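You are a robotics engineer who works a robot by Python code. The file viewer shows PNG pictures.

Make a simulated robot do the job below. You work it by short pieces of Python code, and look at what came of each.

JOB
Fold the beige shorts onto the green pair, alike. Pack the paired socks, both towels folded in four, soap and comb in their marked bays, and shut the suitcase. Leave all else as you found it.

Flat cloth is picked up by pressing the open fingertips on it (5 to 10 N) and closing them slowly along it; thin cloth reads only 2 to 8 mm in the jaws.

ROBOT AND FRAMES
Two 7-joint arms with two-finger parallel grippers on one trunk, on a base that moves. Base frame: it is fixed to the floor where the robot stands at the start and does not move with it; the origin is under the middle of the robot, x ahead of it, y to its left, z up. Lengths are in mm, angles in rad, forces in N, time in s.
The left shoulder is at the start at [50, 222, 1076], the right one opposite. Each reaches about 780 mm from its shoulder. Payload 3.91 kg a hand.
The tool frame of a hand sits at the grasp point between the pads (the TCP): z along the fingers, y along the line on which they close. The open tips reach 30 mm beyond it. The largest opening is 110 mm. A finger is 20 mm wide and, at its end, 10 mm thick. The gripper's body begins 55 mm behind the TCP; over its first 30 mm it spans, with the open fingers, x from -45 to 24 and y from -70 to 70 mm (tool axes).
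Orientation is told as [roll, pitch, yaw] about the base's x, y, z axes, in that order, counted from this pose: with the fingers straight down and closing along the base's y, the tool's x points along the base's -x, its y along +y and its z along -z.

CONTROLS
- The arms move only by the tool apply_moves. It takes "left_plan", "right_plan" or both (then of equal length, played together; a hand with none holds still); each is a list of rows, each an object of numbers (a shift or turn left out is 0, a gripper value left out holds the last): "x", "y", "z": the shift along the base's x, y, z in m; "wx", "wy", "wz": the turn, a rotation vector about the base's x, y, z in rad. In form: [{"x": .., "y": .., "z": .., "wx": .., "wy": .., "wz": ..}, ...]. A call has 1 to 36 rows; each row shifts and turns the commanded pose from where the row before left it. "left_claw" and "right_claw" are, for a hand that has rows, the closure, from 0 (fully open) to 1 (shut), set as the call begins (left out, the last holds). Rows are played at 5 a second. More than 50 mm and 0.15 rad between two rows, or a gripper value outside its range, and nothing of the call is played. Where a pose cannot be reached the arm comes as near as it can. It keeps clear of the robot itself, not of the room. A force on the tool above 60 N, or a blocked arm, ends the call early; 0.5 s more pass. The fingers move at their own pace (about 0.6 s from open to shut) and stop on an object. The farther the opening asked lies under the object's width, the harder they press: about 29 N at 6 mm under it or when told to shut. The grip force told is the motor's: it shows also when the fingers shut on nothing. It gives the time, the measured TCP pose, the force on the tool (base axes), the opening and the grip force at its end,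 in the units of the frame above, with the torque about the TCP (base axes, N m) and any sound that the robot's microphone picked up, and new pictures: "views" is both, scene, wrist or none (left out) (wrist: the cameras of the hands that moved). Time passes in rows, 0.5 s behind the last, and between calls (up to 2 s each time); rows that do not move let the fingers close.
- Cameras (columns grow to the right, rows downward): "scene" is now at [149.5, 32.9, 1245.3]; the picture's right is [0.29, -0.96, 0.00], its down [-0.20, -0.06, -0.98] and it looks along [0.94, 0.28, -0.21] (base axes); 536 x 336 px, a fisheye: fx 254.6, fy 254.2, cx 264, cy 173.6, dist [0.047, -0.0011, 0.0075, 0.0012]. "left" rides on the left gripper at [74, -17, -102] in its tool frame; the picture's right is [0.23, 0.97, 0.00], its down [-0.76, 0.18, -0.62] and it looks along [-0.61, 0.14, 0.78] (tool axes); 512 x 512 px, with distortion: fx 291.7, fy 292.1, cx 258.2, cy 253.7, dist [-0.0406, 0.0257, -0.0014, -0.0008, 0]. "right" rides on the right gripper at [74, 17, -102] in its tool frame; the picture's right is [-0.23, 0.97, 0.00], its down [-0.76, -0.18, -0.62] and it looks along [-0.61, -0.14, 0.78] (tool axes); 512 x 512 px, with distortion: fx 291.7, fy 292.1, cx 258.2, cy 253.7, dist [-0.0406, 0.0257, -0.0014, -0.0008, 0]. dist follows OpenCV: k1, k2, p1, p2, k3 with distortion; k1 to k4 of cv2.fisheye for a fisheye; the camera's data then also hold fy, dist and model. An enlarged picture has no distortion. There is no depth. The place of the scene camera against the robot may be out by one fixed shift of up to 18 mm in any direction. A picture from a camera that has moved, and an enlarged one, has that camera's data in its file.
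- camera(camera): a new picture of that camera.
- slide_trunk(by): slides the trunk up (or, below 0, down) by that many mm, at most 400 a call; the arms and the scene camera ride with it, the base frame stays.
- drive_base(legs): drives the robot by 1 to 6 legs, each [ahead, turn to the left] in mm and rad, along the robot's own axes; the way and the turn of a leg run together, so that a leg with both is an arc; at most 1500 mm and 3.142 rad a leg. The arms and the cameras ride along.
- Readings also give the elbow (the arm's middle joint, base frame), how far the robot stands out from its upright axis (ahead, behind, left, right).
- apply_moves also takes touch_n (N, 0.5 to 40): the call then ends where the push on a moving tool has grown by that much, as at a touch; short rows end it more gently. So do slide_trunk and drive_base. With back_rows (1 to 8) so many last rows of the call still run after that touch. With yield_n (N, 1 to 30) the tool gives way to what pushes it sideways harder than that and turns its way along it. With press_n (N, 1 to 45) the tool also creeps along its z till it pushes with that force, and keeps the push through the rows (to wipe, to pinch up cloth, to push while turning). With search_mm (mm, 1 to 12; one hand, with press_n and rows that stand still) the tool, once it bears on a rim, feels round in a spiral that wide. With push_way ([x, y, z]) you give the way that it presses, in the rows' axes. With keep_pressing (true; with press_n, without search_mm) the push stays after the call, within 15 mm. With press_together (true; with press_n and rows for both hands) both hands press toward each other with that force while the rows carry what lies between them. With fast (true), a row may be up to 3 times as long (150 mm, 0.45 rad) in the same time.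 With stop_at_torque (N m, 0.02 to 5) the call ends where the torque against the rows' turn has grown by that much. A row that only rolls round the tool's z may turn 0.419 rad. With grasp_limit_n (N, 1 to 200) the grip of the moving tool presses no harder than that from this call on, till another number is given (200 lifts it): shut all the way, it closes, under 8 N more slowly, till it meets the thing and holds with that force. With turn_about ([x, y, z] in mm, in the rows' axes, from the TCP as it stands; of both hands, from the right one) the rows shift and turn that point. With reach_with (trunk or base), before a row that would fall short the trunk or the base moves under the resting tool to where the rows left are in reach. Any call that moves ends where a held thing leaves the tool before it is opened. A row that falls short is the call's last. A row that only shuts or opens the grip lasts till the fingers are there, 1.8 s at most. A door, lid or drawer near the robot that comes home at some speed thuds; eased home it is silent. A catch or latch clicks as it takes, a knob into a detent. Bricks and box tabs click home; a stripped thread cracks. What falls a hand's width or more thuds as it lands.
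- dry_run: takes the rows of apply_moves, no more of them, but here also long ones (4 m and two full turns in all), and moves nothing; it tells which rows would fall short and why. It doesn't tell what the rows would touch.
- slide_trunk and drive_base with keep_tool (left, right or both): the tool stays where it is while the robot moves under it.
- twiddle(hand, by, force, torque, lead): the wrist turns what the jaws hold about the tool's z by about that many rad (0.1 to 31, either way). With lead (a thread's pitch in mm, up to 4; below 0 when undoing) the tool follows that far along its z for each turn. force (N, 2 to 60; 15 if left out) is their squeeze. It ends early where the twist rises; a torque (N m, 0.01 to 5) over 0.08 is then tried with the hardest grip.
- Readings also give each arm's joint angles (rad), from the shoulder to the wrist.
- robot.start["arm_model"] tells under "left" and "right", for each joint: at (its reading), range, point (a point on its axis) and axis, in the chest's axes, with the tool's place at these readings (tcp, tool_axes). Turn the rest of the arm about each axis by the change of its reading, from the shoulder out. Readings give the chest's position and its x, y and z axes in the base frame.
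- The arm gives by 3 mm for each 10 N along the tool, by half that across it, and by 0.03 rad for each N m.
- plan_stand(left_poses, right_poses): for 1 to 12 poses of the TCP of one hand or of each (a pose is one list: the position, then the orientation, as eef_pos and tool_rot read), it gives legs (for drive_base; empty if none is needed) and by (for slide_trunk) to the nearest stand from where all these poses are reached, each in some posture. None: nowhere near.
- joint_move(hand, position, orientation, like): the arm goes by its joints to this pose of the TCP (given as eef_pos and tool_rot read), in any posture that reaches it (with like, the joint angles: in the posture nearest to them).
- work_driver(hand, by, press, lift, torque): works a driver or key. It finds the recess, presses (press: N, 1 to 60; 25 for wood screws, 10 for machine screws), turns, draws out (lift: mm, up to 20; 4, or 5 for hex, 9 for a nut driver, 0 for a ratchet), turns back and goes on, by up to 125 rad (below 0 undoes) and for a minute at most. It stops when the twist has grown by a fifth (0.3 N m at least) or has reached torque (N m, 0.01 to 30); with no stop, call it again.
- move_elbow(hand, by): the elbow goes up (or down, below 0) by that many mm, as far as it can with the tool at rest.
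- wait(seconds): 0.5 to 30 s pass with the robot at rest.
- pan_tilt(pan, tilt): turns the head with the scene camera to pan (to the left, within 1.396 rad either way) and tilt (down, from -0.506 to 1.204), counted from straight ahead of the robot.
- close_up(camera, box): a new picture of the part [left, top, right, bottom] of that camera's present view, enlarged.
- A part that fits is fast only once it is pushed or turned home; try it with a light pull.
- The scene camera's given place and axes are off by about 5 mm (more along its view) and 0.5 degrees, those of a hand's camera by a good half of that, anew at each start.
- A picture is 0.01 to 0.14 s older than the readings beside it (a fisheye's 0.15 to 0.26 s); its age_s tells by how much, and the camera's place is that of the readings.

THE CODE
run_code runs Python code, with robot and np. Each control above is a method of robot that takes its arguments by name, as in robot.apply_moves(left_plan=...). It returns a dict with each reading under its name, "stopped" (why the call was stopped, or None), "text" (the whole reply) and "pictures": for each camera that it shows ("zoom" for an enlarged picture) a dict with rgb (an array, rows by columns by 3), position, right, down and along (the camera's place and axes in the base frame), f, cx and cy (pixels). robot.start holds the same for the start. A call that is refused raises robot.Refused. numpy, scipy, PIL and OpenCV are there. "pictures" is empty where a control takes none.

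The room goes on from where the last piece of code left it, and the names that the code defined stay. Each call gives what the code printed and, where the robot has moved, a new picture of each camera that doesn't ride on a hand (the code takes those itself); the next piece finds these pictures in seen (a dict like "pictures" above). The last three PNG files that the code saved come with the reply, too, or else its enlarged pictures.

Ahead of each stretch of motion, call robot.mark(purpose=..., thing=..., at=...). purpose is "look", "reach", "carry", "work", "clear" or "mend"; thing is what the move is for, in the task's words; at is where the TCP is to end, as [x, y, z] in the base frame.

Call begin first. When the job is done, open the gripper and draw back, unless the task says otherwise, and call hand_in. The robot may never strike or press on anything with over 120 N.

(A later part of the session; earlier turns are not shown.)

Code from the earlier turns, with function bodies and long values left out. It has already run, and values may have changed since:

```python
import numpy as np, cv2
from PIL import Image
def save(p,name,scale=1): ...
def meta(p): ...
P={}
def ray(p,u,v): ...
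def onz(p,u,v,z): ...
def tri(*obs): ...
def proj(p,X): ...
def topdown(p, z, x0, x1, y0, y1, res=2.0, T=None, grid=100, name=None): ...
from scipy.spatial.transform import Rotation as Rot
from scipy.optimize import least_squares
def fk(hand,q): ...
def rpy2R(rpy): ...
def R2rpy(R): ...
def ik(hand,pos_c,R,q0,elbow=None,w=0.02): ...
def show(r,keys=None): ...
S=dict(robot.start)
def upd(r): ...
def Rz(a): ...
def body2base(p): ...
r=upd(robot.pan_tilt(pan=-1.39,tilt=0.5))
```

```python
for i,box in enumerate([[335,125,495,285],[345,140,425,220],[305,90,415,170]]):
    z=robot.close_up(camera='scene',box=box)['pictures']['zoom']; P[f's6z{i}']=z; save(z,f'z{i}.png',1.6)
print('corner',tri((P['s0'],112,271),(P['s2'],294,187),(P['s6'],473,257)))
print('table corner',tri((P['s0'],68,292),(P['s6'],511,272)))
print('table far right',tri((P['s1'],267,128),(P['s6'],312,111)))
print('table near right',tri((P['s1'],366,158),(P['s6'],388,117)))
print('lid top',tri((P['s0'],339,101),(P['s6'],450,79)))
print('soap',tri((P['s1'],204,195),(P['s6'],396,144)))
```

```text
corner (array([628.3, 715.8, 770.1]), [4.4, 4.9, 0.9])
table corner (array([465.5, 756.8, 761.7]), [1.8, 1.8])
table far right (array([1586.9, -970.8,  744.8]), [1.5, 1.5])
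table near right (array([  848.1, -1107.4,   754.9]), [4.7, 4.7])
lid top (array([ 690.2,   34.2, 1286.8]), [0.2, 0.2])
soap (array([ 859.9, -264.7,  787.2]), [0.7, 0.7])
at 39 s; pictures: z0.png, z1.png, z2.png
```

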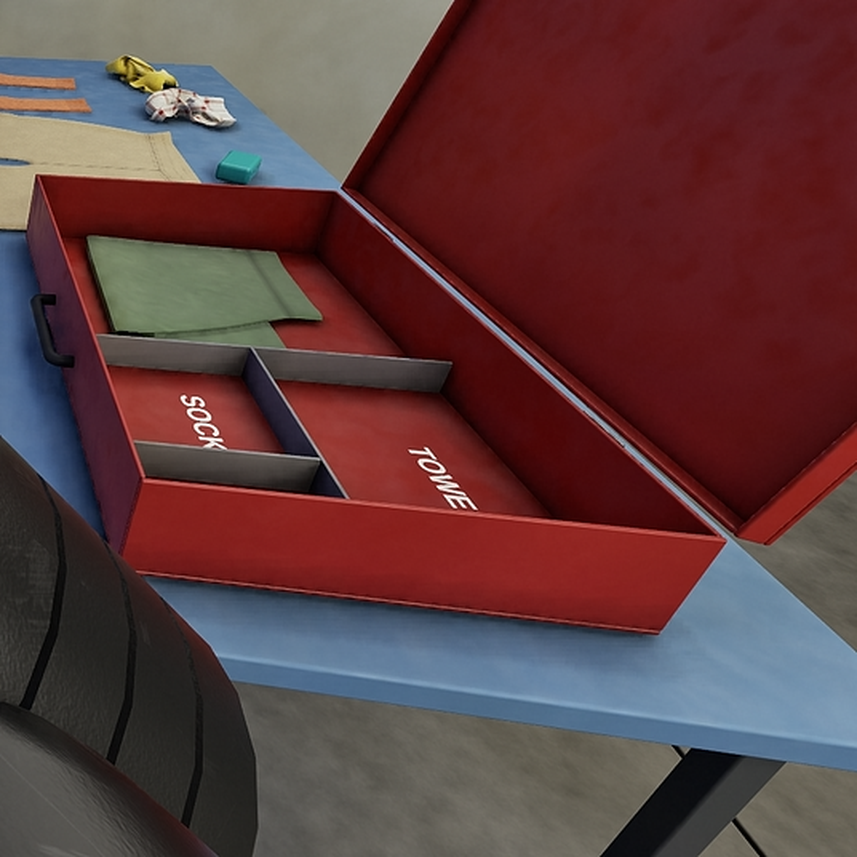

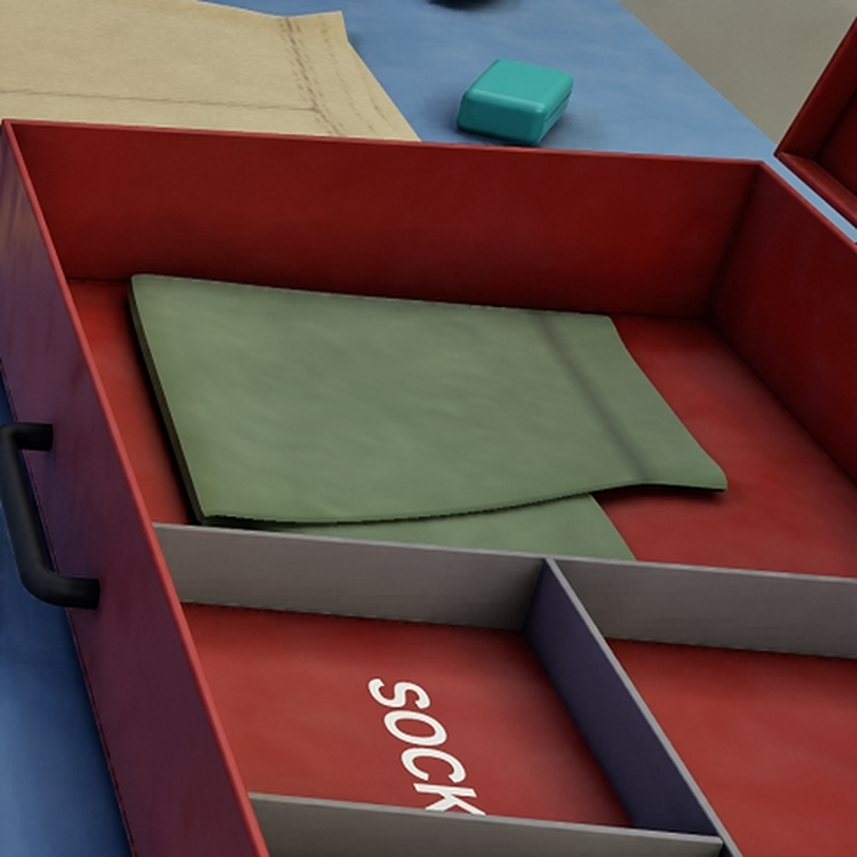

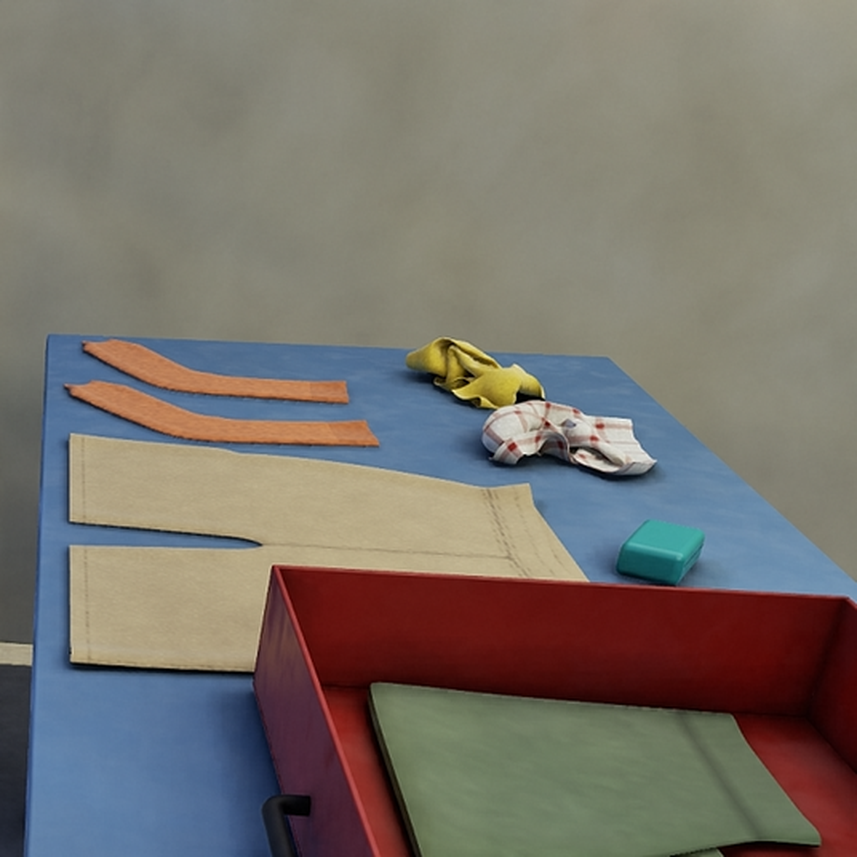

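```python
a=P['s1z1']; b=P['s6z2']; k=1/1.6
print('waist corner (far side)',tri((a,481,219),(b,530*k,484*k)))
print('hem outer (far)',tri((a,413,151),(b,69*k,434*k)))
print('hem inner (far leg)',tri((a,303,178),(b,69*k,522*k)))
print('hem inner (near leg)',tri((a,270,186),(b,69*k,546*k)))
print('crotch',tri((a,321,209),(b,263*k,544*k)))
print('corner',tri((P['s1z0'],203,157),(b,49*k,335*k)),tri((P['s1z0'],485,236),(b,607*k,357*k)))
TH=np.arctan2(0.198,0.98)
O=np.array([465.,762])+770*np.array([np.cos(TH),np.sin(TH)])
HW=TH-np.pi
def w2b(p):
    p=np.array(p,float); return p@Rz(HW).T+np.array([O[0],O[1],0])
def b2w(p):
    p=np.array(p,float); return (p-np.array([O[0],O[1],0]))@Rz(HW)
topdown(P['s6'],755,-100,900,-100,2000,2,T=w2b,name='t0.png')
topdown(P['s1z1'],755,-100,900,600,1700,1.25,T=w2b,name='t1.png')
topdown(P['s6z0'],770,0,700,0,900,1,T=w2b,name='t2.png');
```

```text
waist corner (far side) (array([ 967.2, -427.3,  777.7]), [1.3, 1.3])
hem outer (far) (array([1461.4, -462.8,  763.1]), [1.9, 1.9])
hem inner (far leg) (array([1405. , -180.6,  762.4]), [0.3, 0.3])
hem inner (near leg) (array([1390.8, -109.6,  763.5]), [1.0, 1.0])
crotch (array([1212.9, -183.9,  761.9]), [3.0, 3.0])
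corner (array([1585.7, -943.5,  752.8]), [1.9, 1.9]) (array([  846.6, -1101.1,   754.8]), [1.6, 1.6])
at 39 s; pictures: t0.png, t1.png, t2.png
```

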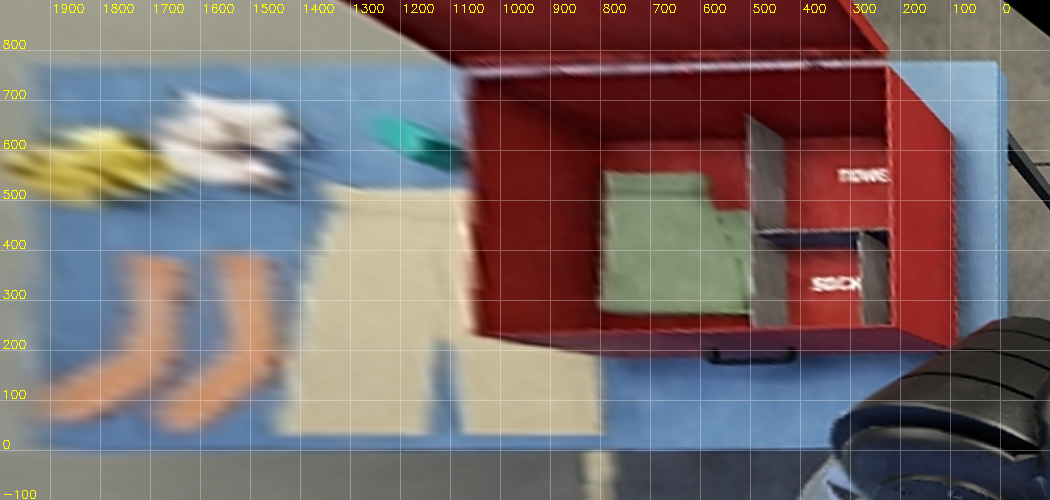

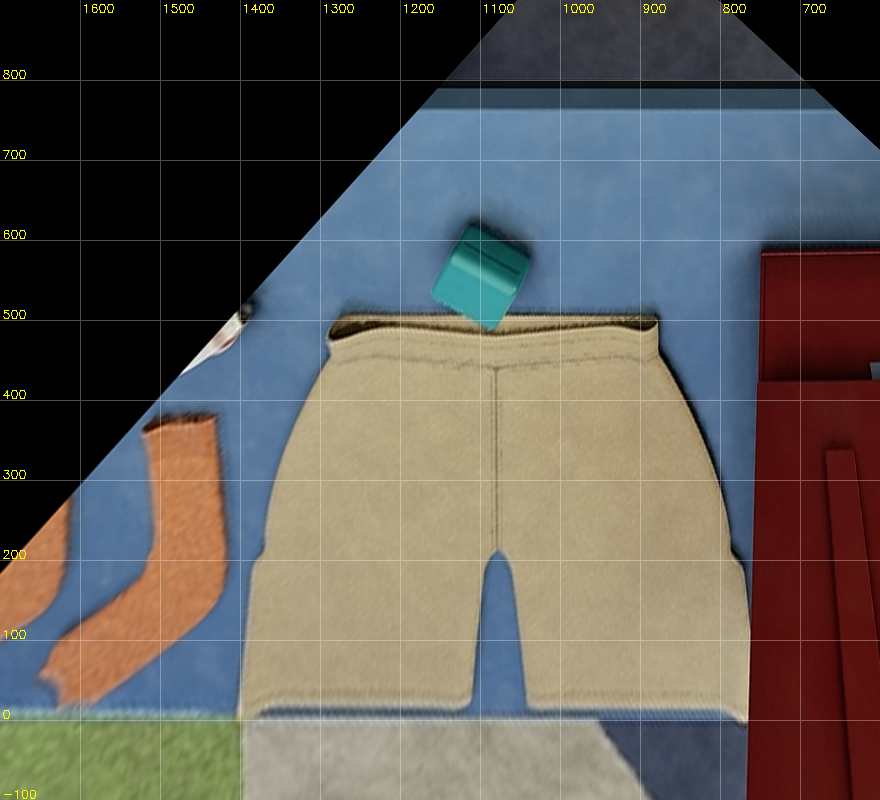

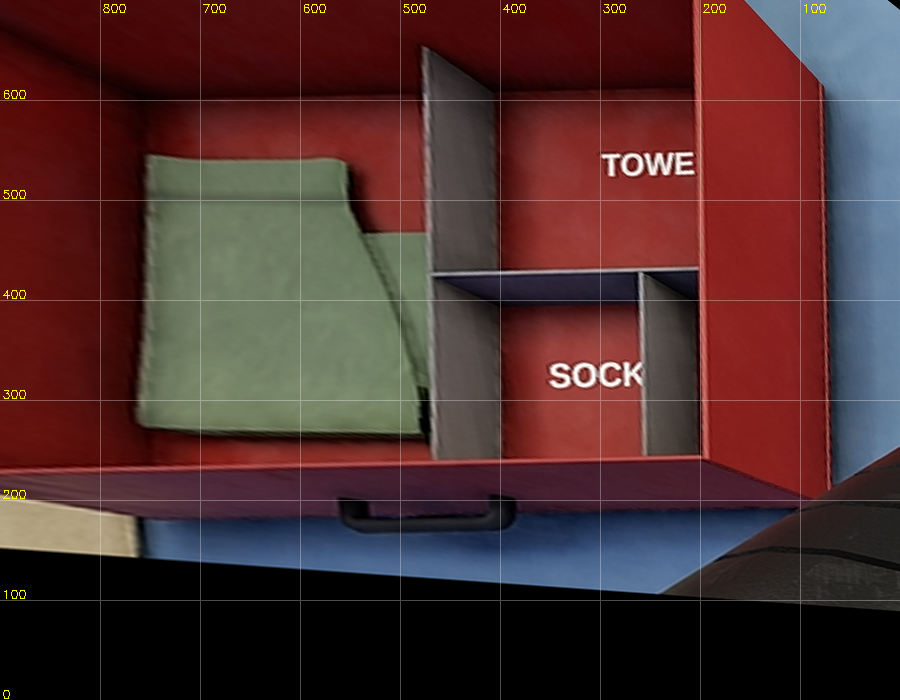

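```python
robot.mark(purpose='look',thing='my own base, to judge how near the table I can stand',at=S['right_eef_pos'])
r=upd(robot.pan_tilt(pan=-0.3,tilt=1.2))
P['s7']=r['pictures']['scene']; save(P['s7'],'s7.png',2)
def base2body(p):
    x,y,h=S['robot x, y, heading']; return (np.array(p,float)-[x,y,0])@Rz(h)
print(base2body(P['s7']['position']))
```

```text
[ 101.61704745  -15.98454466 1298.7       ]
at 40 s; pictures: scene, s7.png
```

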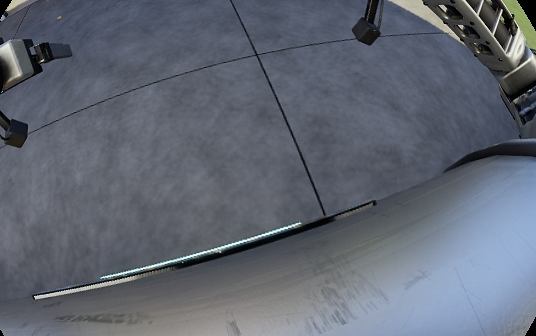

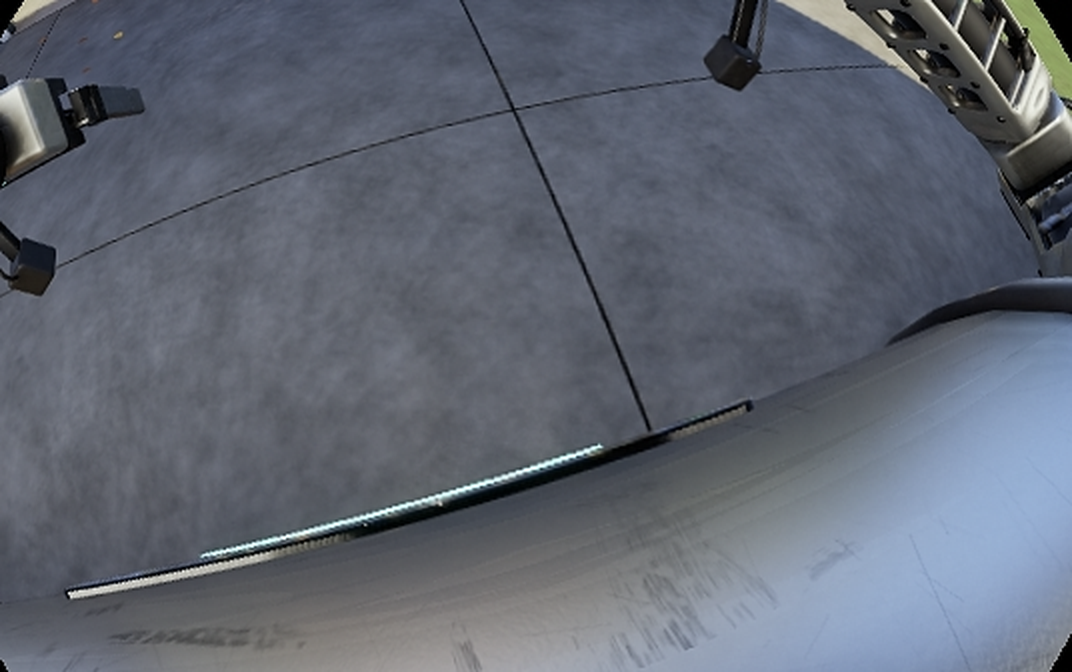

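```python
def curpose(hand): return np.array(S[hand+'_eef_pos'],float),rpy2R(S[hand+'_tool_rot'])
def row(p0,R0_,p1,R1):
    d=(p1-p0)/1000; w=Rot.from_matrix(R1@R0_.T).as_rotvec()
    return dict(x=d[0],y=d[1],z=d[2],wx=w[0],wy=w[1],wz=w[2])
def dry(**hands):
    kw={}
    for hand,poses in hands.items():
        p,R=curpose(hand); rows=[]
        for p1,R1 in poses:
            rows.append(row(p,R,np.array(p1,float),R1)); p,R=np.array(p1,float),R1
        kw[hand+'_plan']=rows
    return robot.dry_run(**kw)['text']
h=S['robot x, y, heading'][2]
for z in [900,750,600]:
    R=rpy2R([0,0.9,h-0.6])
    poses=[(body2base([330,150,z+50]),rpy2R([0,0,h])),(body2base([250,0,z]),R)]+[(body2base([x,0,z]),R) for x in range(230,-150,-20)]
    print(z,dry(left=poses)[:260])
for X in [300,500,600,700]:
    r=robot.plan_stand(left_poses=[w2b([X,1100,790]).tolist()+[0,0,HW]])
    print(X,r.get('text'))
```

```text
900 left hand would fall short: row 7, 8, 9, 10, 11, 12, 13, 14, 15, 16, 17, 18, 19, 20, 21 (row 7: the arm would meet the robot's body; short by 12.0 mm and 0.0 rad; no clear posture reaches the last pose from here; it does with the base 300.0 mm ahead and 0.0 to
750 left hand would fall short: row 4, 5, 6, 7, 8, 9, 10, 11, 12, 13, 14, 15, 16, 17, 18, 19, 20, 21 (row 4: the arm would meet the robot's body; short by 7.0 mm and 0.0 rad; no clear posture reaches the last pose from here; it does with the base 300.0 mm ahead an
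600 left hand would fall short: row 2, 3, 4, 5, 6, 7, 8, 9, 10, 11, 12, 13, 14, 15, 16, 17, 18, 19, 20, 21 (row 2: the arm is stretched; short by 71.0 mm and 0.419 rad; no clear posture reaches the last pose from here; it does with the base 300.0 mm ahead and 0.0 
300 legs: None
by: None
500 legs: [[0.0, 0.927], [-1500.0, 0.0], [0.0, -2.498]]
by: -200.0
600 legs: [[0.0, 0.927], [-1500.0, 0.0], [0.0, -2.498]]
by: -200.0
700 legs: [[0.0, 0.927], [-1500.0, 0.0], [0.0, -2.498]]
by: -200.0
at 40 s; pictures: scene
```

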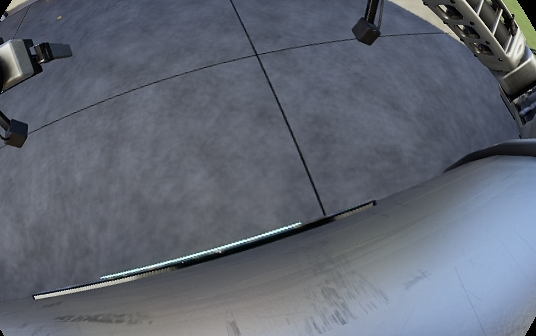

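```python
import re
def first_short(t):
    m=re.search(r'\(row (\d+): ([^;]*); short by ([\d.]+)',t)
    return (int(m.group(1)),m.group(2),float(m.group(3))) if m else None
for z in [1100,1000,900,820,760,700,650]:
  for y in [0,80,160]:
    R=rpy2R([0,0.5,h])
    xs=list(range(260,-160,-20))
    poses=[(body2base([330,200,max(z,850)]),rpy2R([0,0,h]))]+[(body2base([x,y,z]),R) for x in xs]
    f=first_short(dry(left=poses))
    print(z,y,(xs[f[0]-2] if f and f[0]>1 else None),f)
```

```text
1100 0 120 (9, "the arm would meet the robot's body", 19.0)
1100 80 120 (9, "the arm would meet the robot's body", 19.0)
1100 160 160 (7, 'joint 4 at its end (1 is at the shoulder)', 5.0)
1000 0 120 (9, "the arm would meet the robot's body", 5.0)
1000 80 120 (9, "the arm would meet the robot's body", 5.0)
1000 160 140 (8, 'joint 4 at its end (1 is at the shoulder)', 21.0)
900 0 120 (9, "the arm would meet the robot's body", 15.0)
900 80 120 (9, "the arm would meet the robot's body", 16.0)
900 160 120 (9, "the arm would meet the robot's body", 16.0)
820 0 120 (9, "the arm would meet the robot's body", 15.0)
820 80 120 (9, "the arm would meet the robot's body", 16.0)
820 160 120 (9, "the arm would meet the robot's body", 16.0)
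760 0 160 (7, "the arm would meet the robot's body", 20.0)
760 80 160 (7, "the arm would meet the robot's body", 20.0)
760 160 160 (7, "the arm would meet the robot's body", 20.0)
700 0 160 (7, "the arm would meet the robot's body", 20.0)
700 80 160 (7, "the arm would meet the robot's body", 20.0)
700 160 160 (7, "the arm would meet the robot's body", 20.0)
650 0 160 (7, "the arm would meet the robot's body", 20.0)
650 80 160 (7, "the arm would meet the robot's body", 20.0)
650 160 160 (7, "the arm would meet the robot's body", 20.0)
at 40 s; pictures: scene
```

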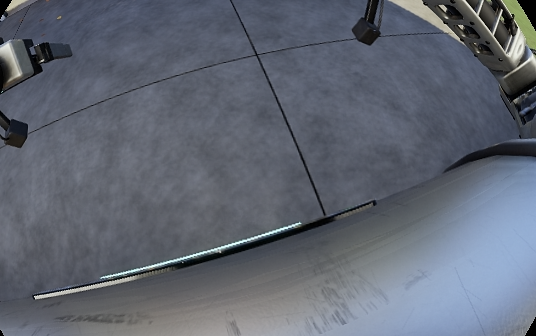

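```python
for z in [900,740]:
  for x in [140,100,50,0,-60]:
    R=rpy2R([-0.5,0,h])@Rz(-np.pi/2)
    ys=list(range(340,0,-20))
    poses=[(body2base([330,340,max(z,850)]),rpy2R([0,0,h+0.8]))]+[(body2base([x,y,z]),R) for y in ys]
    f=first_short(dry(left=poses))
    print(z,x,(ys[f[0]-2] if f and f[0]>1 else None),f)
print(np.round(Rz(-h)@R,2))
for y in [180,200,220,240,260]:
    z=740;R=rpy2R([0,0.5,h])
    xs=list(range(260,-160,-20))
    poses=[(body2base([330,200,max(z,850)]),rpy2R([0,0,h]))]+[(body2base([x,y,z]),R) for x in xs]
    f=first_short(dry(left=poses))
    print(z,y,(xs[f[0]-2] if f and f[0]>1 else None),f)
```

```text
900 140 240 (7, 'joint 4 at its end (1 is at the shoulder)', 16.0)
900 100 260 (6, 'joint 4 at its end (1 is at the shoulder)', 17.0)
900 50 280 (5, 'joint 4 at its end (1 is at the shoulder)', 5.0)
900 0 260 (6, 'joint 4 at its end (1 is at the shoulder)', 16.0)
900 -60 220 (8, 'joint 4 at its end (1 is at the shoulder)', 16.0)
740 140 200 (9, "the arm would meet the robot's body", 16.0)
740 100 200 (9, "the arm would meet the robot's body", 16.0)
740 50 200 (9, "the arm would meet the robot's body", 16.0)
740 0 200 (9, "the arm would meet the robot's body", 16.0)
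740 -60 200 (9, "the arm would meet the robot's body", 16.0)
[[-0.   -1.   -0.  ]
 [-0.88  0.   -0.48]
 [ 0.48 -0.   -0.88]]
740 180 160 (7, "the arm would meet the robot's body", 20.0)
740 200 160 (7, "the arm would meet the robot's body", 20.0)
740 220 160 (7, "the arm would meet the robot's body", 20.0)
740 240 160 (7, "the arm would meet the robot's body", 20.0)
740 260 160 (7, "the arm would meet the robot's body", 6.0)
at 40 s; pictures: scene
```

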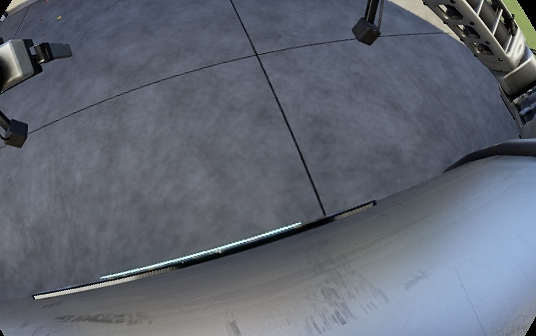

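```python
def chest():
    c=np.array(S['chest position'],float); ax=np.array(S['chest axes'][0]); return c,np.arctan2(ax[1],ax[0])
def body2base(p):
    c,h=chest(); return Rz(h)@np.array(p,float)+[c[0],c[1],0]
def base2body(p):
    c,h=chest(); return (np.array(p,float)-[c[0],c[1],0])@Rz(h)
def wrap(a): return (a+np.pi)%(2*np.pi)-np.pi
def stand():
    c,h=chest(); w=b2w(c); return np.round([w[0],w[1],wrap(h-HW),c[2]],3)
def RW(roll=0,pitch=0,yaw=0): return Rz(HW)@rpy2R([roll,pitch,yaw])
def virt(poses,st):
    # poses (W position, base-frame R) as they'd be seen from stand st=(X,Y,heading,chest z), mapped onto the present stand
    c,h=chest(); out=[]
    for p,R in poses:
        pb=(np.array(p,float)-[st[0],st[1],0])@Rz(st[2]); pb[2]+=c[2]-st[3]
        out.append((body2base(pb),Rz(h)@Rz(-st[2])@Rz(-HW)@R))
    return out
print(stand())
for cz in [1080,1150]:
  for pit in [-0.2,-0.35,-0.5]:
    st=(-230,990,np.pi/2,cz); st2=(-230,450,np.pi/2,cz)
    L=virt([([45,1380,900],RW(0,pit)),([45,1380,788],RW(0,pit)),([45,1330,940],RW(0.2,pit))],st)+virt([([45,810,850],RW(0.5,pit)),([45,785,810],RW(0.6,pit))],st2)
    Rr=virt([([470,1275,900],RW(0,pit)),([470,1275,788],RW(0,pit)),([470,1330,880],RW(0.2,pit))],st)+virt([([470,910,850],RW(0.4,pit)),([470,885,810],RW(0.4,pit))],st2)
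    print(cz,pit,dry(left=L,right=Rr)[:700])
```

```text
[  33.599 -621.677    3.134 1225.1  ]
1080 -0.2 left hand would fall short: row 1, 2, 3, 4, 5 (row 1: joint 2 at its end (1 is at the shoulder); short by 37.0 mm and 0.122 rad; no clear posture reaches the last pose from here; it does with the tool turned by [-0.419, -0.14, -0.297] rad about the base axes; with reach_with the robot looks for a place from which the rows are in reach)
1080 -0.35 left hand would fall short: row 1, 2, 3, 4, 5 (row 1: joint 2 at its end (1 is at the shoulder); short by 16.0 mm and 0.052 rad; no clear posture reaches the last pose from here; it does with the tool turned by [-0.209, -0.087, -0.14] rad about the base axes; with reach_with the robot looks for a place from which the rows are in reach)
1080 -0.5 left hand would fall short: row 5 (row 5: the arm would meet the robot's body; short by 15.0 mm and 0.035 rad; no clear posture reaches the last pose from here; it does with the tool turned by [-0.192, -0.105, -0.122] rad about the base axes; with reach_with the robot looks for a place from which the rows are in reach)
1150 -0.2 left hand would fall short: row 1, 2, 3, 4, 5 (row 1: joint 2 at its end (1 is at the shoulder); short by 39.0 mm and 0.122 rad; no clear posture reaches the last pose from here; it does with the tool turned by [-0.419, -0.14, -0.297] rad about the base axes; with reach_with the robot looks for a place from which the rows are in reach)
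1150 -0.35 left hand would fall short: row 1, 2, 3, 4, 5 (row 1: joint 2 at its end (1 is at the shoulder); short by 17.0 mm and 0.052 rad; no clear posture reaches the last pose from here; it does with the tool turned by [-0.209, -0.087, -0.14] rad about the base axes; with reach_with the robot looks for a place from which the rows are in reach)
1150 -0.5 left hand would fall short: row 2, 5 (row 2: joint 2 at its end (1 is at the shoulder); short by 48.0 mm and 0.0 rad; no clear posture reaches the last pose from here; it does with the tool turned by [-0.052, 0.227, -0.122] rad about the base axes; with reach_with the robot looks for a place from which the rows are in reach)
at 40 s; pictures: scene
```

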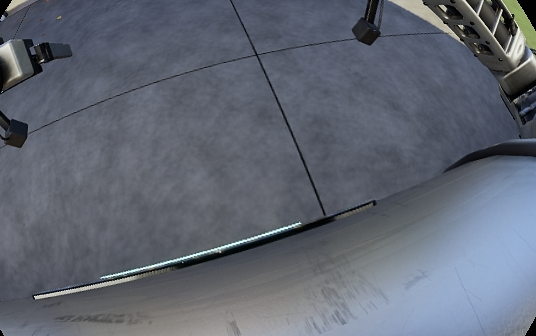

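```python
def ok(hand,pose,st,pre=None):
    ps=virt(([pre] if pre else [])+[pose],st)
    t=dry(**{hand:ps}); f=first_short(t)
    return '.' if f is None else ('j' if 'joint' in f[1] else 'b' if 'body' in f[1] else 's' if 'stretch' in f[1] else '?')
import time
t0=time.time()
for cz in [1020,1090]:
  for pit,roll,z in [(-0.45,0,788),(-0.6,0,788),(-0.6,0.3,930),(-0.6,0.5,810),(-0.45,0.3,810)]:
    s=''
    for dx in range(200,620,40):
        s+=ok('left',([45,1000+dx,z],RW(roll,pit)),(-215,1000,np.pi/2,cz))
    print(cz,pit,roll,z,s,round(time.time()-t0))
```

```text
1020 -0.45 0 788 ..??????jjj 11
1020 -0.6 0 788 j..?????jjj 19
1020 -0.6 0.3 930 j??????..jj 29
1020 -0.6 0.5 810 jj..??????j 38
1020 -0.45 0.3 810 jb.??????jj 49
1090 -0.45 0 788 ...?.???jjj 58
1090 -0.6 0 788 j.....??jjj 64
1090 -0.6 0.3 930 j...????.jj 72
1090 -0.6 0.5 810 j.......??j 79
1090 -0.45 0.3 810 j...??????j 88
at 40 s; pictures: scene
```

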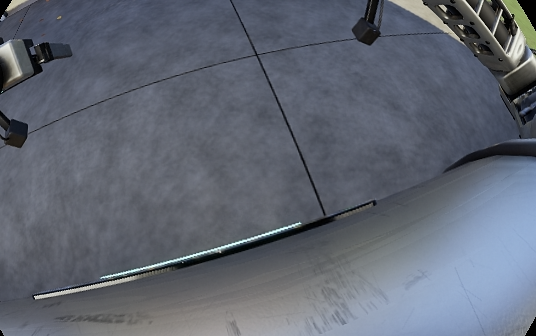

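```python
for cz in [1060,1100]:
  for pit in [-0.35,-0.45,-0.55]:
    st=(-220,1070,np.pi/2,cz); st2=(-220,500,np.pi/2,cz)
    L=virt([([45,1380,900],RW(0,pit)),([45,1380,788],RW(0,pit)),([45,1340,940],RW(0.2,pit))],st)+virt([([45,810,850],RW(0.4,pit)),([45,785,810],RW(0.5,pit))],st2)
    Rr=virt([([470,1275,900],RW(0,-0.1)),([470,1275,788],RW(0,-0.1)),([470,1330,880],RW(0.2,-0.2))],st)+virt([([470,910,850],RW(0.4,-0.2)),([470,885,810],RW(0.4,-0.2))],st2)
    print(cz,pit,dry(left=L,right=Rr)[:400])
```

```text
1060 -0.35 left hand would fall short: row 3, 4, 5 (row 3: joint 2 at its end (1 is at the shoulder); short by 69.0 mm and 0.087 rad; no clear posture reaches the last pose from here; it does with the tool turned by [-0.209, -0.087, -0.122] rad about the base axes; with reach_with the robot looks for a place from which the rows are in reach)
1060 -0.45 left hand would fall short: row 5 (row 5: joint 2 at its end (1 is at the shoulder); short by 22.0 mm and 0.052 rad; no clear posture reaches the last pose from here; it does with the tool turned by [-0.052, 0.227, -0.122] rad about the base axes; with reach_with the robot looks for a place from which the rows are in reach)
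1060 -0.55 every row is in reach
1100 -0.35 left hand would fall short: row 3, 4, 5 (row 3: joint 2 at its end (1 is at the shoulder); short by 65.0 mm and 0.087 rad; no clear posture reaches the last pose from here; it does with the tool turned by [-0.209, -0.087, -0.122] rad about the base axes; with reach_with the robot looks for a place from which the rows are in reach)
1100 -0.45 left hand would fall short: row 5 (row 5: the arm would meet the robot's body; short by 18.0 mm and 0.035 rad; no clear posture reaches the last pose from here; it does with the tool turned by [-0.052, 0.227, -0.122] rad about the base axes; with reach_with the robot looks for a place from which the rows are in reach)
1100 -0.55 every row is in reach
at 40 s; pictures: scene
```

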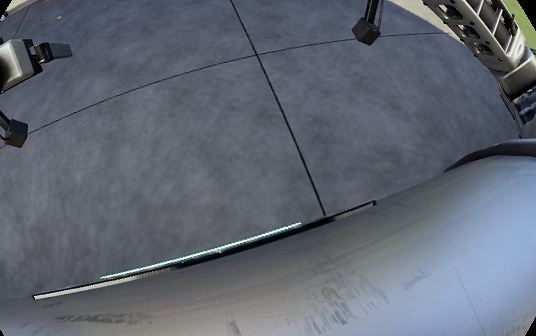

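```python
robot.mark(purpose='reach',thing='beige shorts',at=w2b([45,1380,900]).tolist())
r=upd(robot.pan_tilt(pan=-0.85,tilt=0.75))
st=stand(); turn=np.pi/2-st[2]
r=upd(robot.drive_base(legs=[[390*abs(turn),float(turn)],[520,0]])); show(r,['stopped']); print(stand())
P['s8']=r['pictures']['scene']; save(P['s8'],'s8.png',2)
topdown(P['s8'],758,-200,900,0,2000,2,T=w2b,name='t0.png');
```

```text
stopped: None
[-329.168  283.289    1.53  1225.1  ]
at 49 s; pictures: scene, s8.png, t0.png
```

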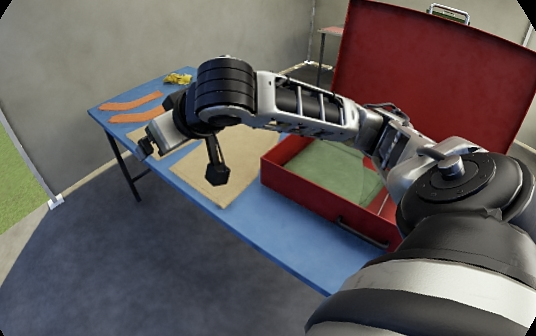

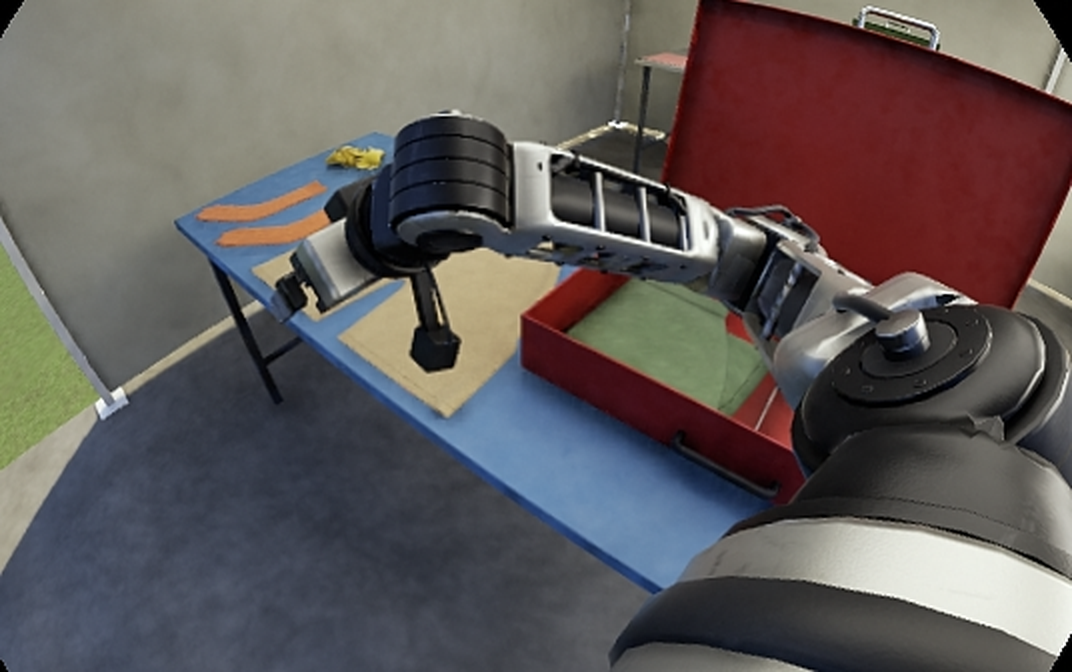

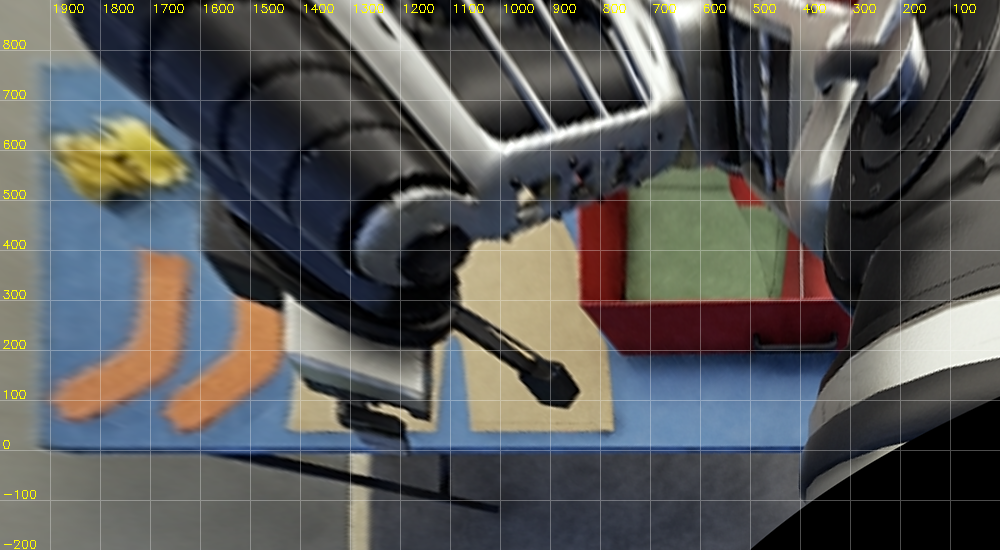

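```python
def sim_legs(st,legs):
    x,y,h=st[:3]; path=[]
    for L,a in legs:
        for i in range(20):
            hm=h+a/40; x+=L/20*np.cos(hm); y+=L/20*np.sin(hm); h+=a/20; path.append((x,y,h))
    return np.array(path)
def trunk_clear(path):
    cs=np.array([[150,180],[150,-180],[-150,180],[-150,-180]])
    return min(-(x+cx*np.cos(h)-cy*np.sin(h)) for x,y,h in path for cx,cy in cs)
def biarc(st,goal,sgn=1):
    d=np.hypot(goal[0]-st[0],goal[1]-st[1])
    def f(v):
        e=sim_legs(st,[(v[0],v[1]),(v[0],v[2])])[-1]; return [e[0]-goal[0],e[1]-goal[1],500*wrap(e[2]-goal[2])]
    s=least_squares(f,[sgn*d/2,0,0]); v=s.x
    return [[float(v[0]),float(v[1])],[float(v[0]),float(v[2])]]
goal=(-215,1070,np.pi/2)
legs=biarc(stand(),goal); print(legs,trunk_clear(sim_legs(stand(),legs)))
r=upd(robot.drive_base(legs=legs[:1])); print(r['stopped'],stand())
P['s9']=r['pictures']['scene']
st=stand(); 
legs2=biarc(st,goal); print(legs2,trunk_clear(sim_legs(st,legs2)))
print(sim_legs(st,[(legs[1][0],np.pi/2-st[2])])[-1])
```

```text
[[398.51670280529476, -0.227026084424205], [398.51670280529476, 0.2678224112191021]] 28.282717601915607
None [-268.311  673.873    1.301 1225.1  ]
[[200.45618461124533, 0.13713751925934106], [200.45618461124533, 0.1326588075355514]] 28.364700966218805
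[-214.8767278  1067.57557767    1.57079633]
at 51 s; pictures: scene
```

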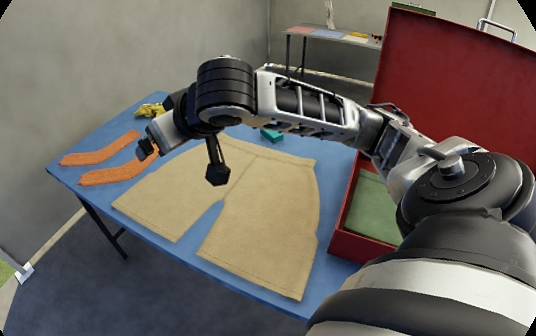

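```python
z=robot.close_up(camera='scene',box=[100,90,340,330])['pictures']['zoom']; P['s9z']=z; save(z,'z0.png',1.6)
topdown(z,760,-50,700,650,1650,1,T=w2b,name='t0.png');
```

```text
at 51 s; pictures: z0.png, t0.png
```

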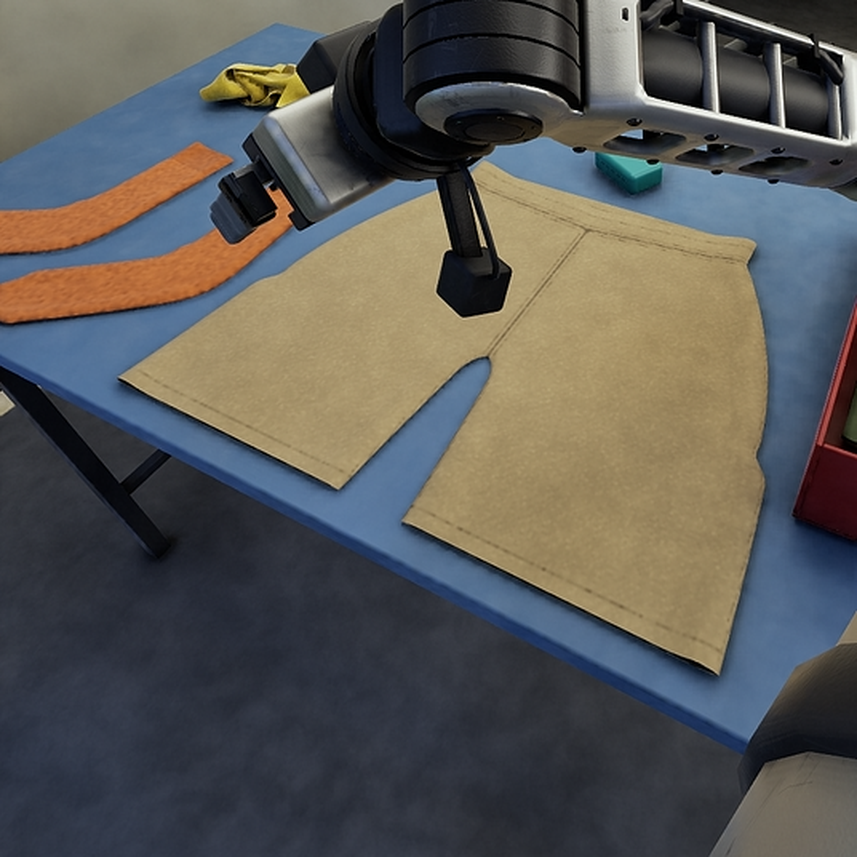

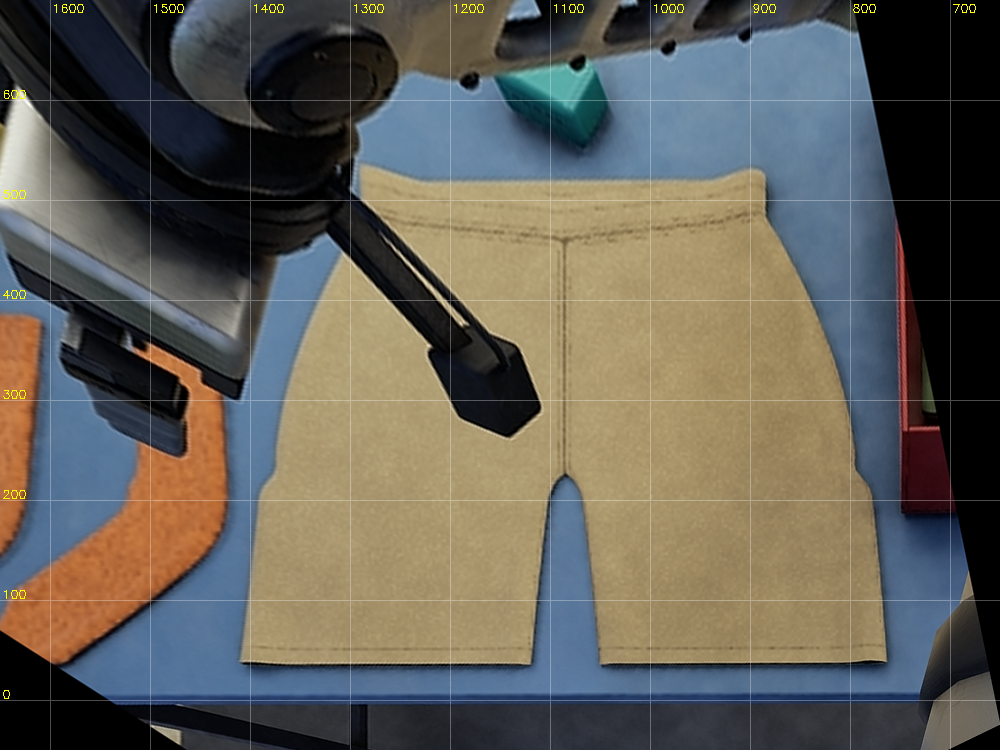

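```python
def wpose(hand):
    p,R=curpose(hand); return b2w(p),R
def mkrows(hands,step=45,astep=0.14):
    # hands: {hand:[(W pos,R),...]} with equal numbers of waypoints
    n=len(next(iter(hands.values()))); out={h:[] for h in hands}
    cur={h:curpose(h) for h in hands}
    for i in range(n):
        tg={h:(w2b(hands[h][i][0]) if hands[h][i][0] is not None else cur[h][0],hands[h][i][1] if hands[h][i][1] is not None else cur[h][1]) for h in hands}
        stp=step[i] if isinstance(step,(list,tuple)) else step
        m=1
        for h in hands:
            m=max(m,int(np.ceil(np.linalg.norm(tg[h][0]-cur[h][0])/stp)),int(np.ceil(np.linalg.norm(Rot.from_matrix(tg[h][1]@cur[h][1].T).as_rotvec())/astep)))
        for h in hands:
            rw=row(cur[h][0],cur[h][1],tg[h][0],tg[h][1])
            out[h]+= [{k:float(v/m) for k,v in rw.items()} for _ in range(m)]
            cur[h]=tg[h]
    return out
def rep(r=None,hands=('left','right')):
    if r is not None:
        if r.get('stopped'): print('STOPPED:',r['stopped'])
        for l in r['text'].split('\n'):
            if not re.match(r'(time_s|left_|right_|trunk travel|robot x|stands out|chest |head pan)',l): print('  >',l)
    for h in hands:
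        p,R=wpose(h)
        print(h,'W',np.round(p,1),'rpy',np.round(R2rpy(Rz(-HW)@R),2),'F',np.round(Rz(-HW)@np.array(S[h+'_ft_force']),1),'w',S[h+'_width'],'g',S[h+'_grasp_force'],'elb',np.round(b2w(S[h+'_elbow'])),'q',np.round(S[h+'_joint angles'],2))
    print('stand',stand())
def check(left=None,right=None,step=45,astep=0.14):
    hands={h:v for h,v in (('left',left),('right',right)) if v}
    rows=mkrows(hands,step,astep)
    if len(next(iter(rows.values())))>36: rows=mkrows(hands,step*2 if not isinstance(step,list) else 100,astep*2)
    return robot.dry_run(**{h+'_plan':rows[h] for h in rows})['text']
def move(left=None,right=None,lw=None,rw=None,step=45,astep=0.14,force=False,quiet=False,**kw):
    hands={h:v for h,v in (('left',left),('right',right)) if v}
    rows=mkrows(hands,step,astep); n=len(next(iter(rows.values())))
    if not force:
        t=check(left,right,step,astep)
        if 'every row is in reach' not in t:
            raise RuntimeError('NOT MOVED: '+t)
    if lw is not None: kw['left_claw']=float(np.clip(1-lw/110,0,1))
    if rw is not None: kw['right_claw']=float(np.clip(1-rw/110,0,1))
    for i in range(0,n,36):
        r=upd(robot.apply_moves(**{h+'_plan':rows[h][i:i+36] for h in rows},**kw))
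        if r['stopped']: break
    if not quiet: rep(r,tuple(hands))
    return r
def cam(c,name=None,scale=1.5):
    p=robot.camera(camera=c)['pictures'][c]
    if name: save(p,name,scale)
    return p
def zoom(c,box,name=None,scale=1.5):
    p=robot.close_up(camera=c,box=[int(b) for b in box])['pictures']['zoom']
    if name: save(p,name,scale)
    return p
st=stand()
r=upd(robot.drive_base(legs=[[400,float(np.pi/2-st[2])]])); print(r['stopped'],stand())
r=upd(robot.slide_trunk(by=-125))
L=[([62,1398,860],RW(0,-0.55))]; Rr=[([475,1285,860],RW(0,-0.15))]
print(check(L,Rr)); rep()
```

```text
None [-216.732 1063.985    1.576 1225.1  ]
every row is in reach
left W [-461.9 1513.1  991.5] rpy [-0.   -0.9   1.58] F [ 2.1  2.6 -1.2] w 110.0 g 0.0 elb [-692. 1233.  997.] q [ 0.77  1.05 -0.62  2.39  0.66 -1.52  0.99]
right W [  17.7 1517.4  991.3] rpy [-0.   -0.9   1.58] F [-1.1  1.8 -0.4] w 110.0 g 0.0 elb [ 253. 1244.  995.] q [ 0.78  1.02 -0.64  2.38  0.66 -1.53  0.98]
stand [-216.752 1063.887    1.576 1100.5  ]
at 57 s; pictures: scene
```

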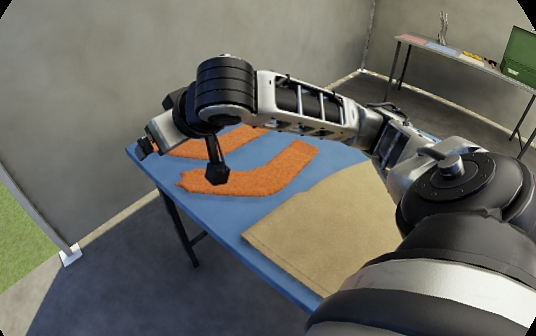

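```python
robot.mark(purpose='reach',thing='beige shorts, left hem and waist corners',at=w2b([62,1398,788]).tolist())
r=move(L,Rr,lw=55,rw=55)
P['l1']=cam('left','l.png'); P['r1']=cam('right','r.png')
a=topdown(P['l1'],760,-50,250,1250,1550,0.6,T=w2b,grid=50); b=topdown(P['r1'],765,330,630,1130,1430,0.6,T=w2b,grid=50)
Image.fromarray(np.hstack([a,b])).save('t0.png')
```

```text
> left joints allow a turn about the tool's z of: [2.967, -0.349]
  > right joints allow a turn about the tool's z of: [2.443, -4.014]
left W [  62.4 1398.9  858.4] rpy [ 0.   -0.55  0.  ] F [-5.5  1.2  0.9] w 55.2 g 0.0 elb [-316. 1351.  968.] q [ 1.04 -0.36 -1.31  1.24  1.   -1.25 -0.11]
right W [ 474.5 1284.5  859.6] rpy [ 0.   -0.15  0.  ] F [ 0.5  1.5 -3.8] w 54.9 g 0.0 elb [ 290. 1083. 1183.] q [ 0.48  1.94 -1.15  1.39  1.92 -0.97  1.05]
stand [-216.713 1064.083    1.576 1099.9  ]
at 60 s; pictures: scene, l.png, r.png, t0.png
```

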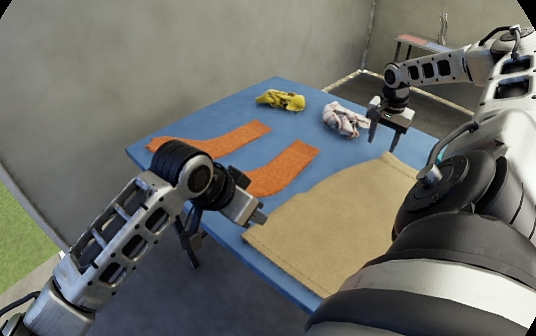

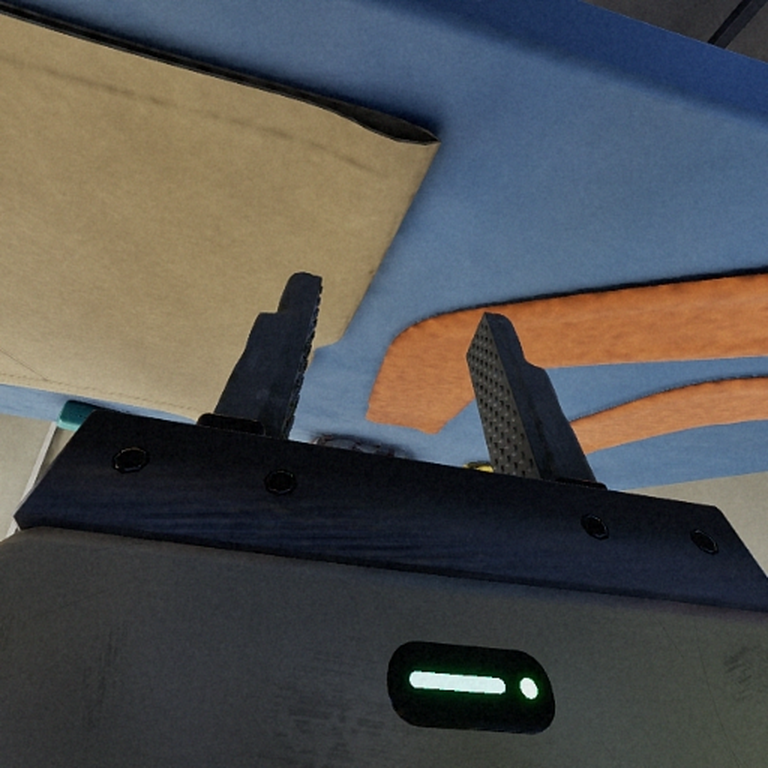

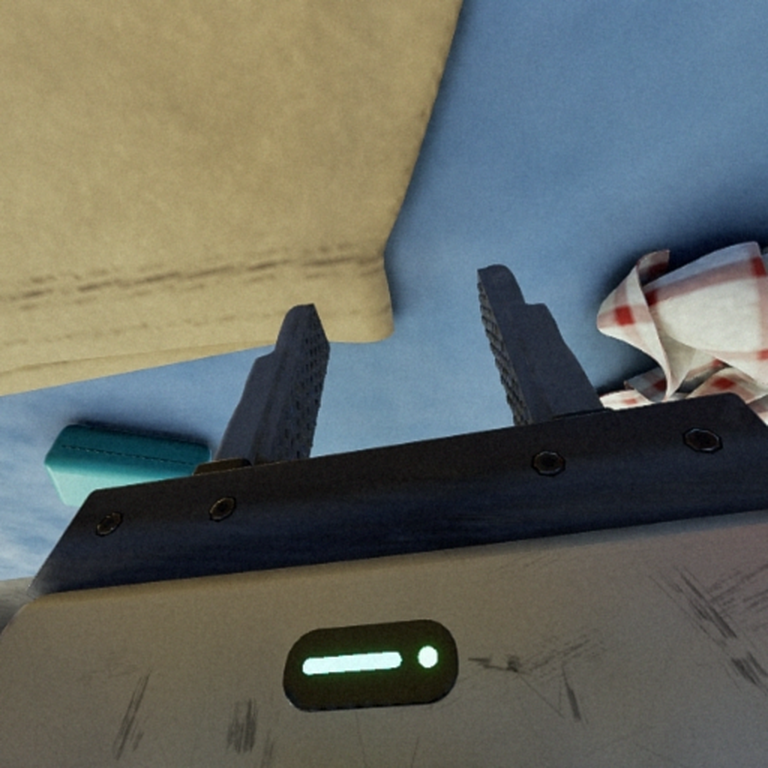

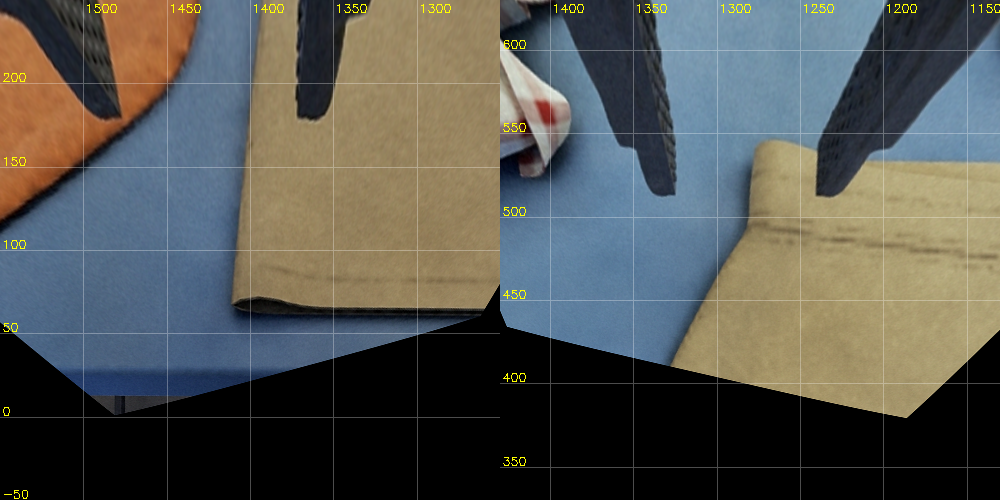

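```python
def tips(hand):
    p,R=curpose(hand); w=S[hand+'_width']/2
    return np.array([p+R@[sx*10,sy*(w+dy),30] for sy in (-1,1) for sx in (-1,1) for dy in (0,)])
def overlay(p,pts,name,scale=1.5,col=(255,0,255)):
    im=np.array(Image.fromarray(p['rgb']).resize((int(p['rgb'].shape[1]*scale),int(p['rgb'].shape[0]*scale)),Image.LANCZOS))
    for i,(u,v) in enumerate(proj(p,pts)):
        if np.isfinite(u): cv2.circle(im,(int((u+.5)*scale),int((v+.5)*scale)),3,col,-1)
    Image.fromarray(im).save(name); return im
za=zoom('scene',[215,175,305,265]); zb=zoom('scene',[345,90,435,180])
a=overlay(za,tips('left'),'a.png',1.2); b=overlay(zb,tips('right'),'b.png',1.2)
Image.fromarray(np.hstack([a,b])).save('a.png')
a=overlay(P['l1'],tips('left'),'b.png',1.2); b=overlay(P['r1'],tips('right'),'b.png',1.2)
Image.fromarray(np.hstack([a,b])).save('b.png')
P['s10a']=za;P['s10b']=zb
print(meta(za),meta(zb))
```

```text
{'position': [1591.6, -203.5, 1210.5], 'right': [-0.7985, 0.602, 0.0], 'down': [0.4106, 0.5447, -0.7312], 'along': [-0.4402, -0.5839, -0.6821], 'f': 1439.4, 'cx': 291.8, 'cy': -7.9, 'age_s': 0.228} {'position': [1591.6, -203.5, 1210.5], 'right': [-0.7985, 0.602, 0.0], 'down': [0.4106, 0.5447, -0.7312], 'along': [-0.4402, -0.5839, -0.6821], 'f': 1130.1, 'cx': -370.3, 'cy': 473.3, 'age_s': 0.228}
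at 60 s; pictures: a.png, b.png
```

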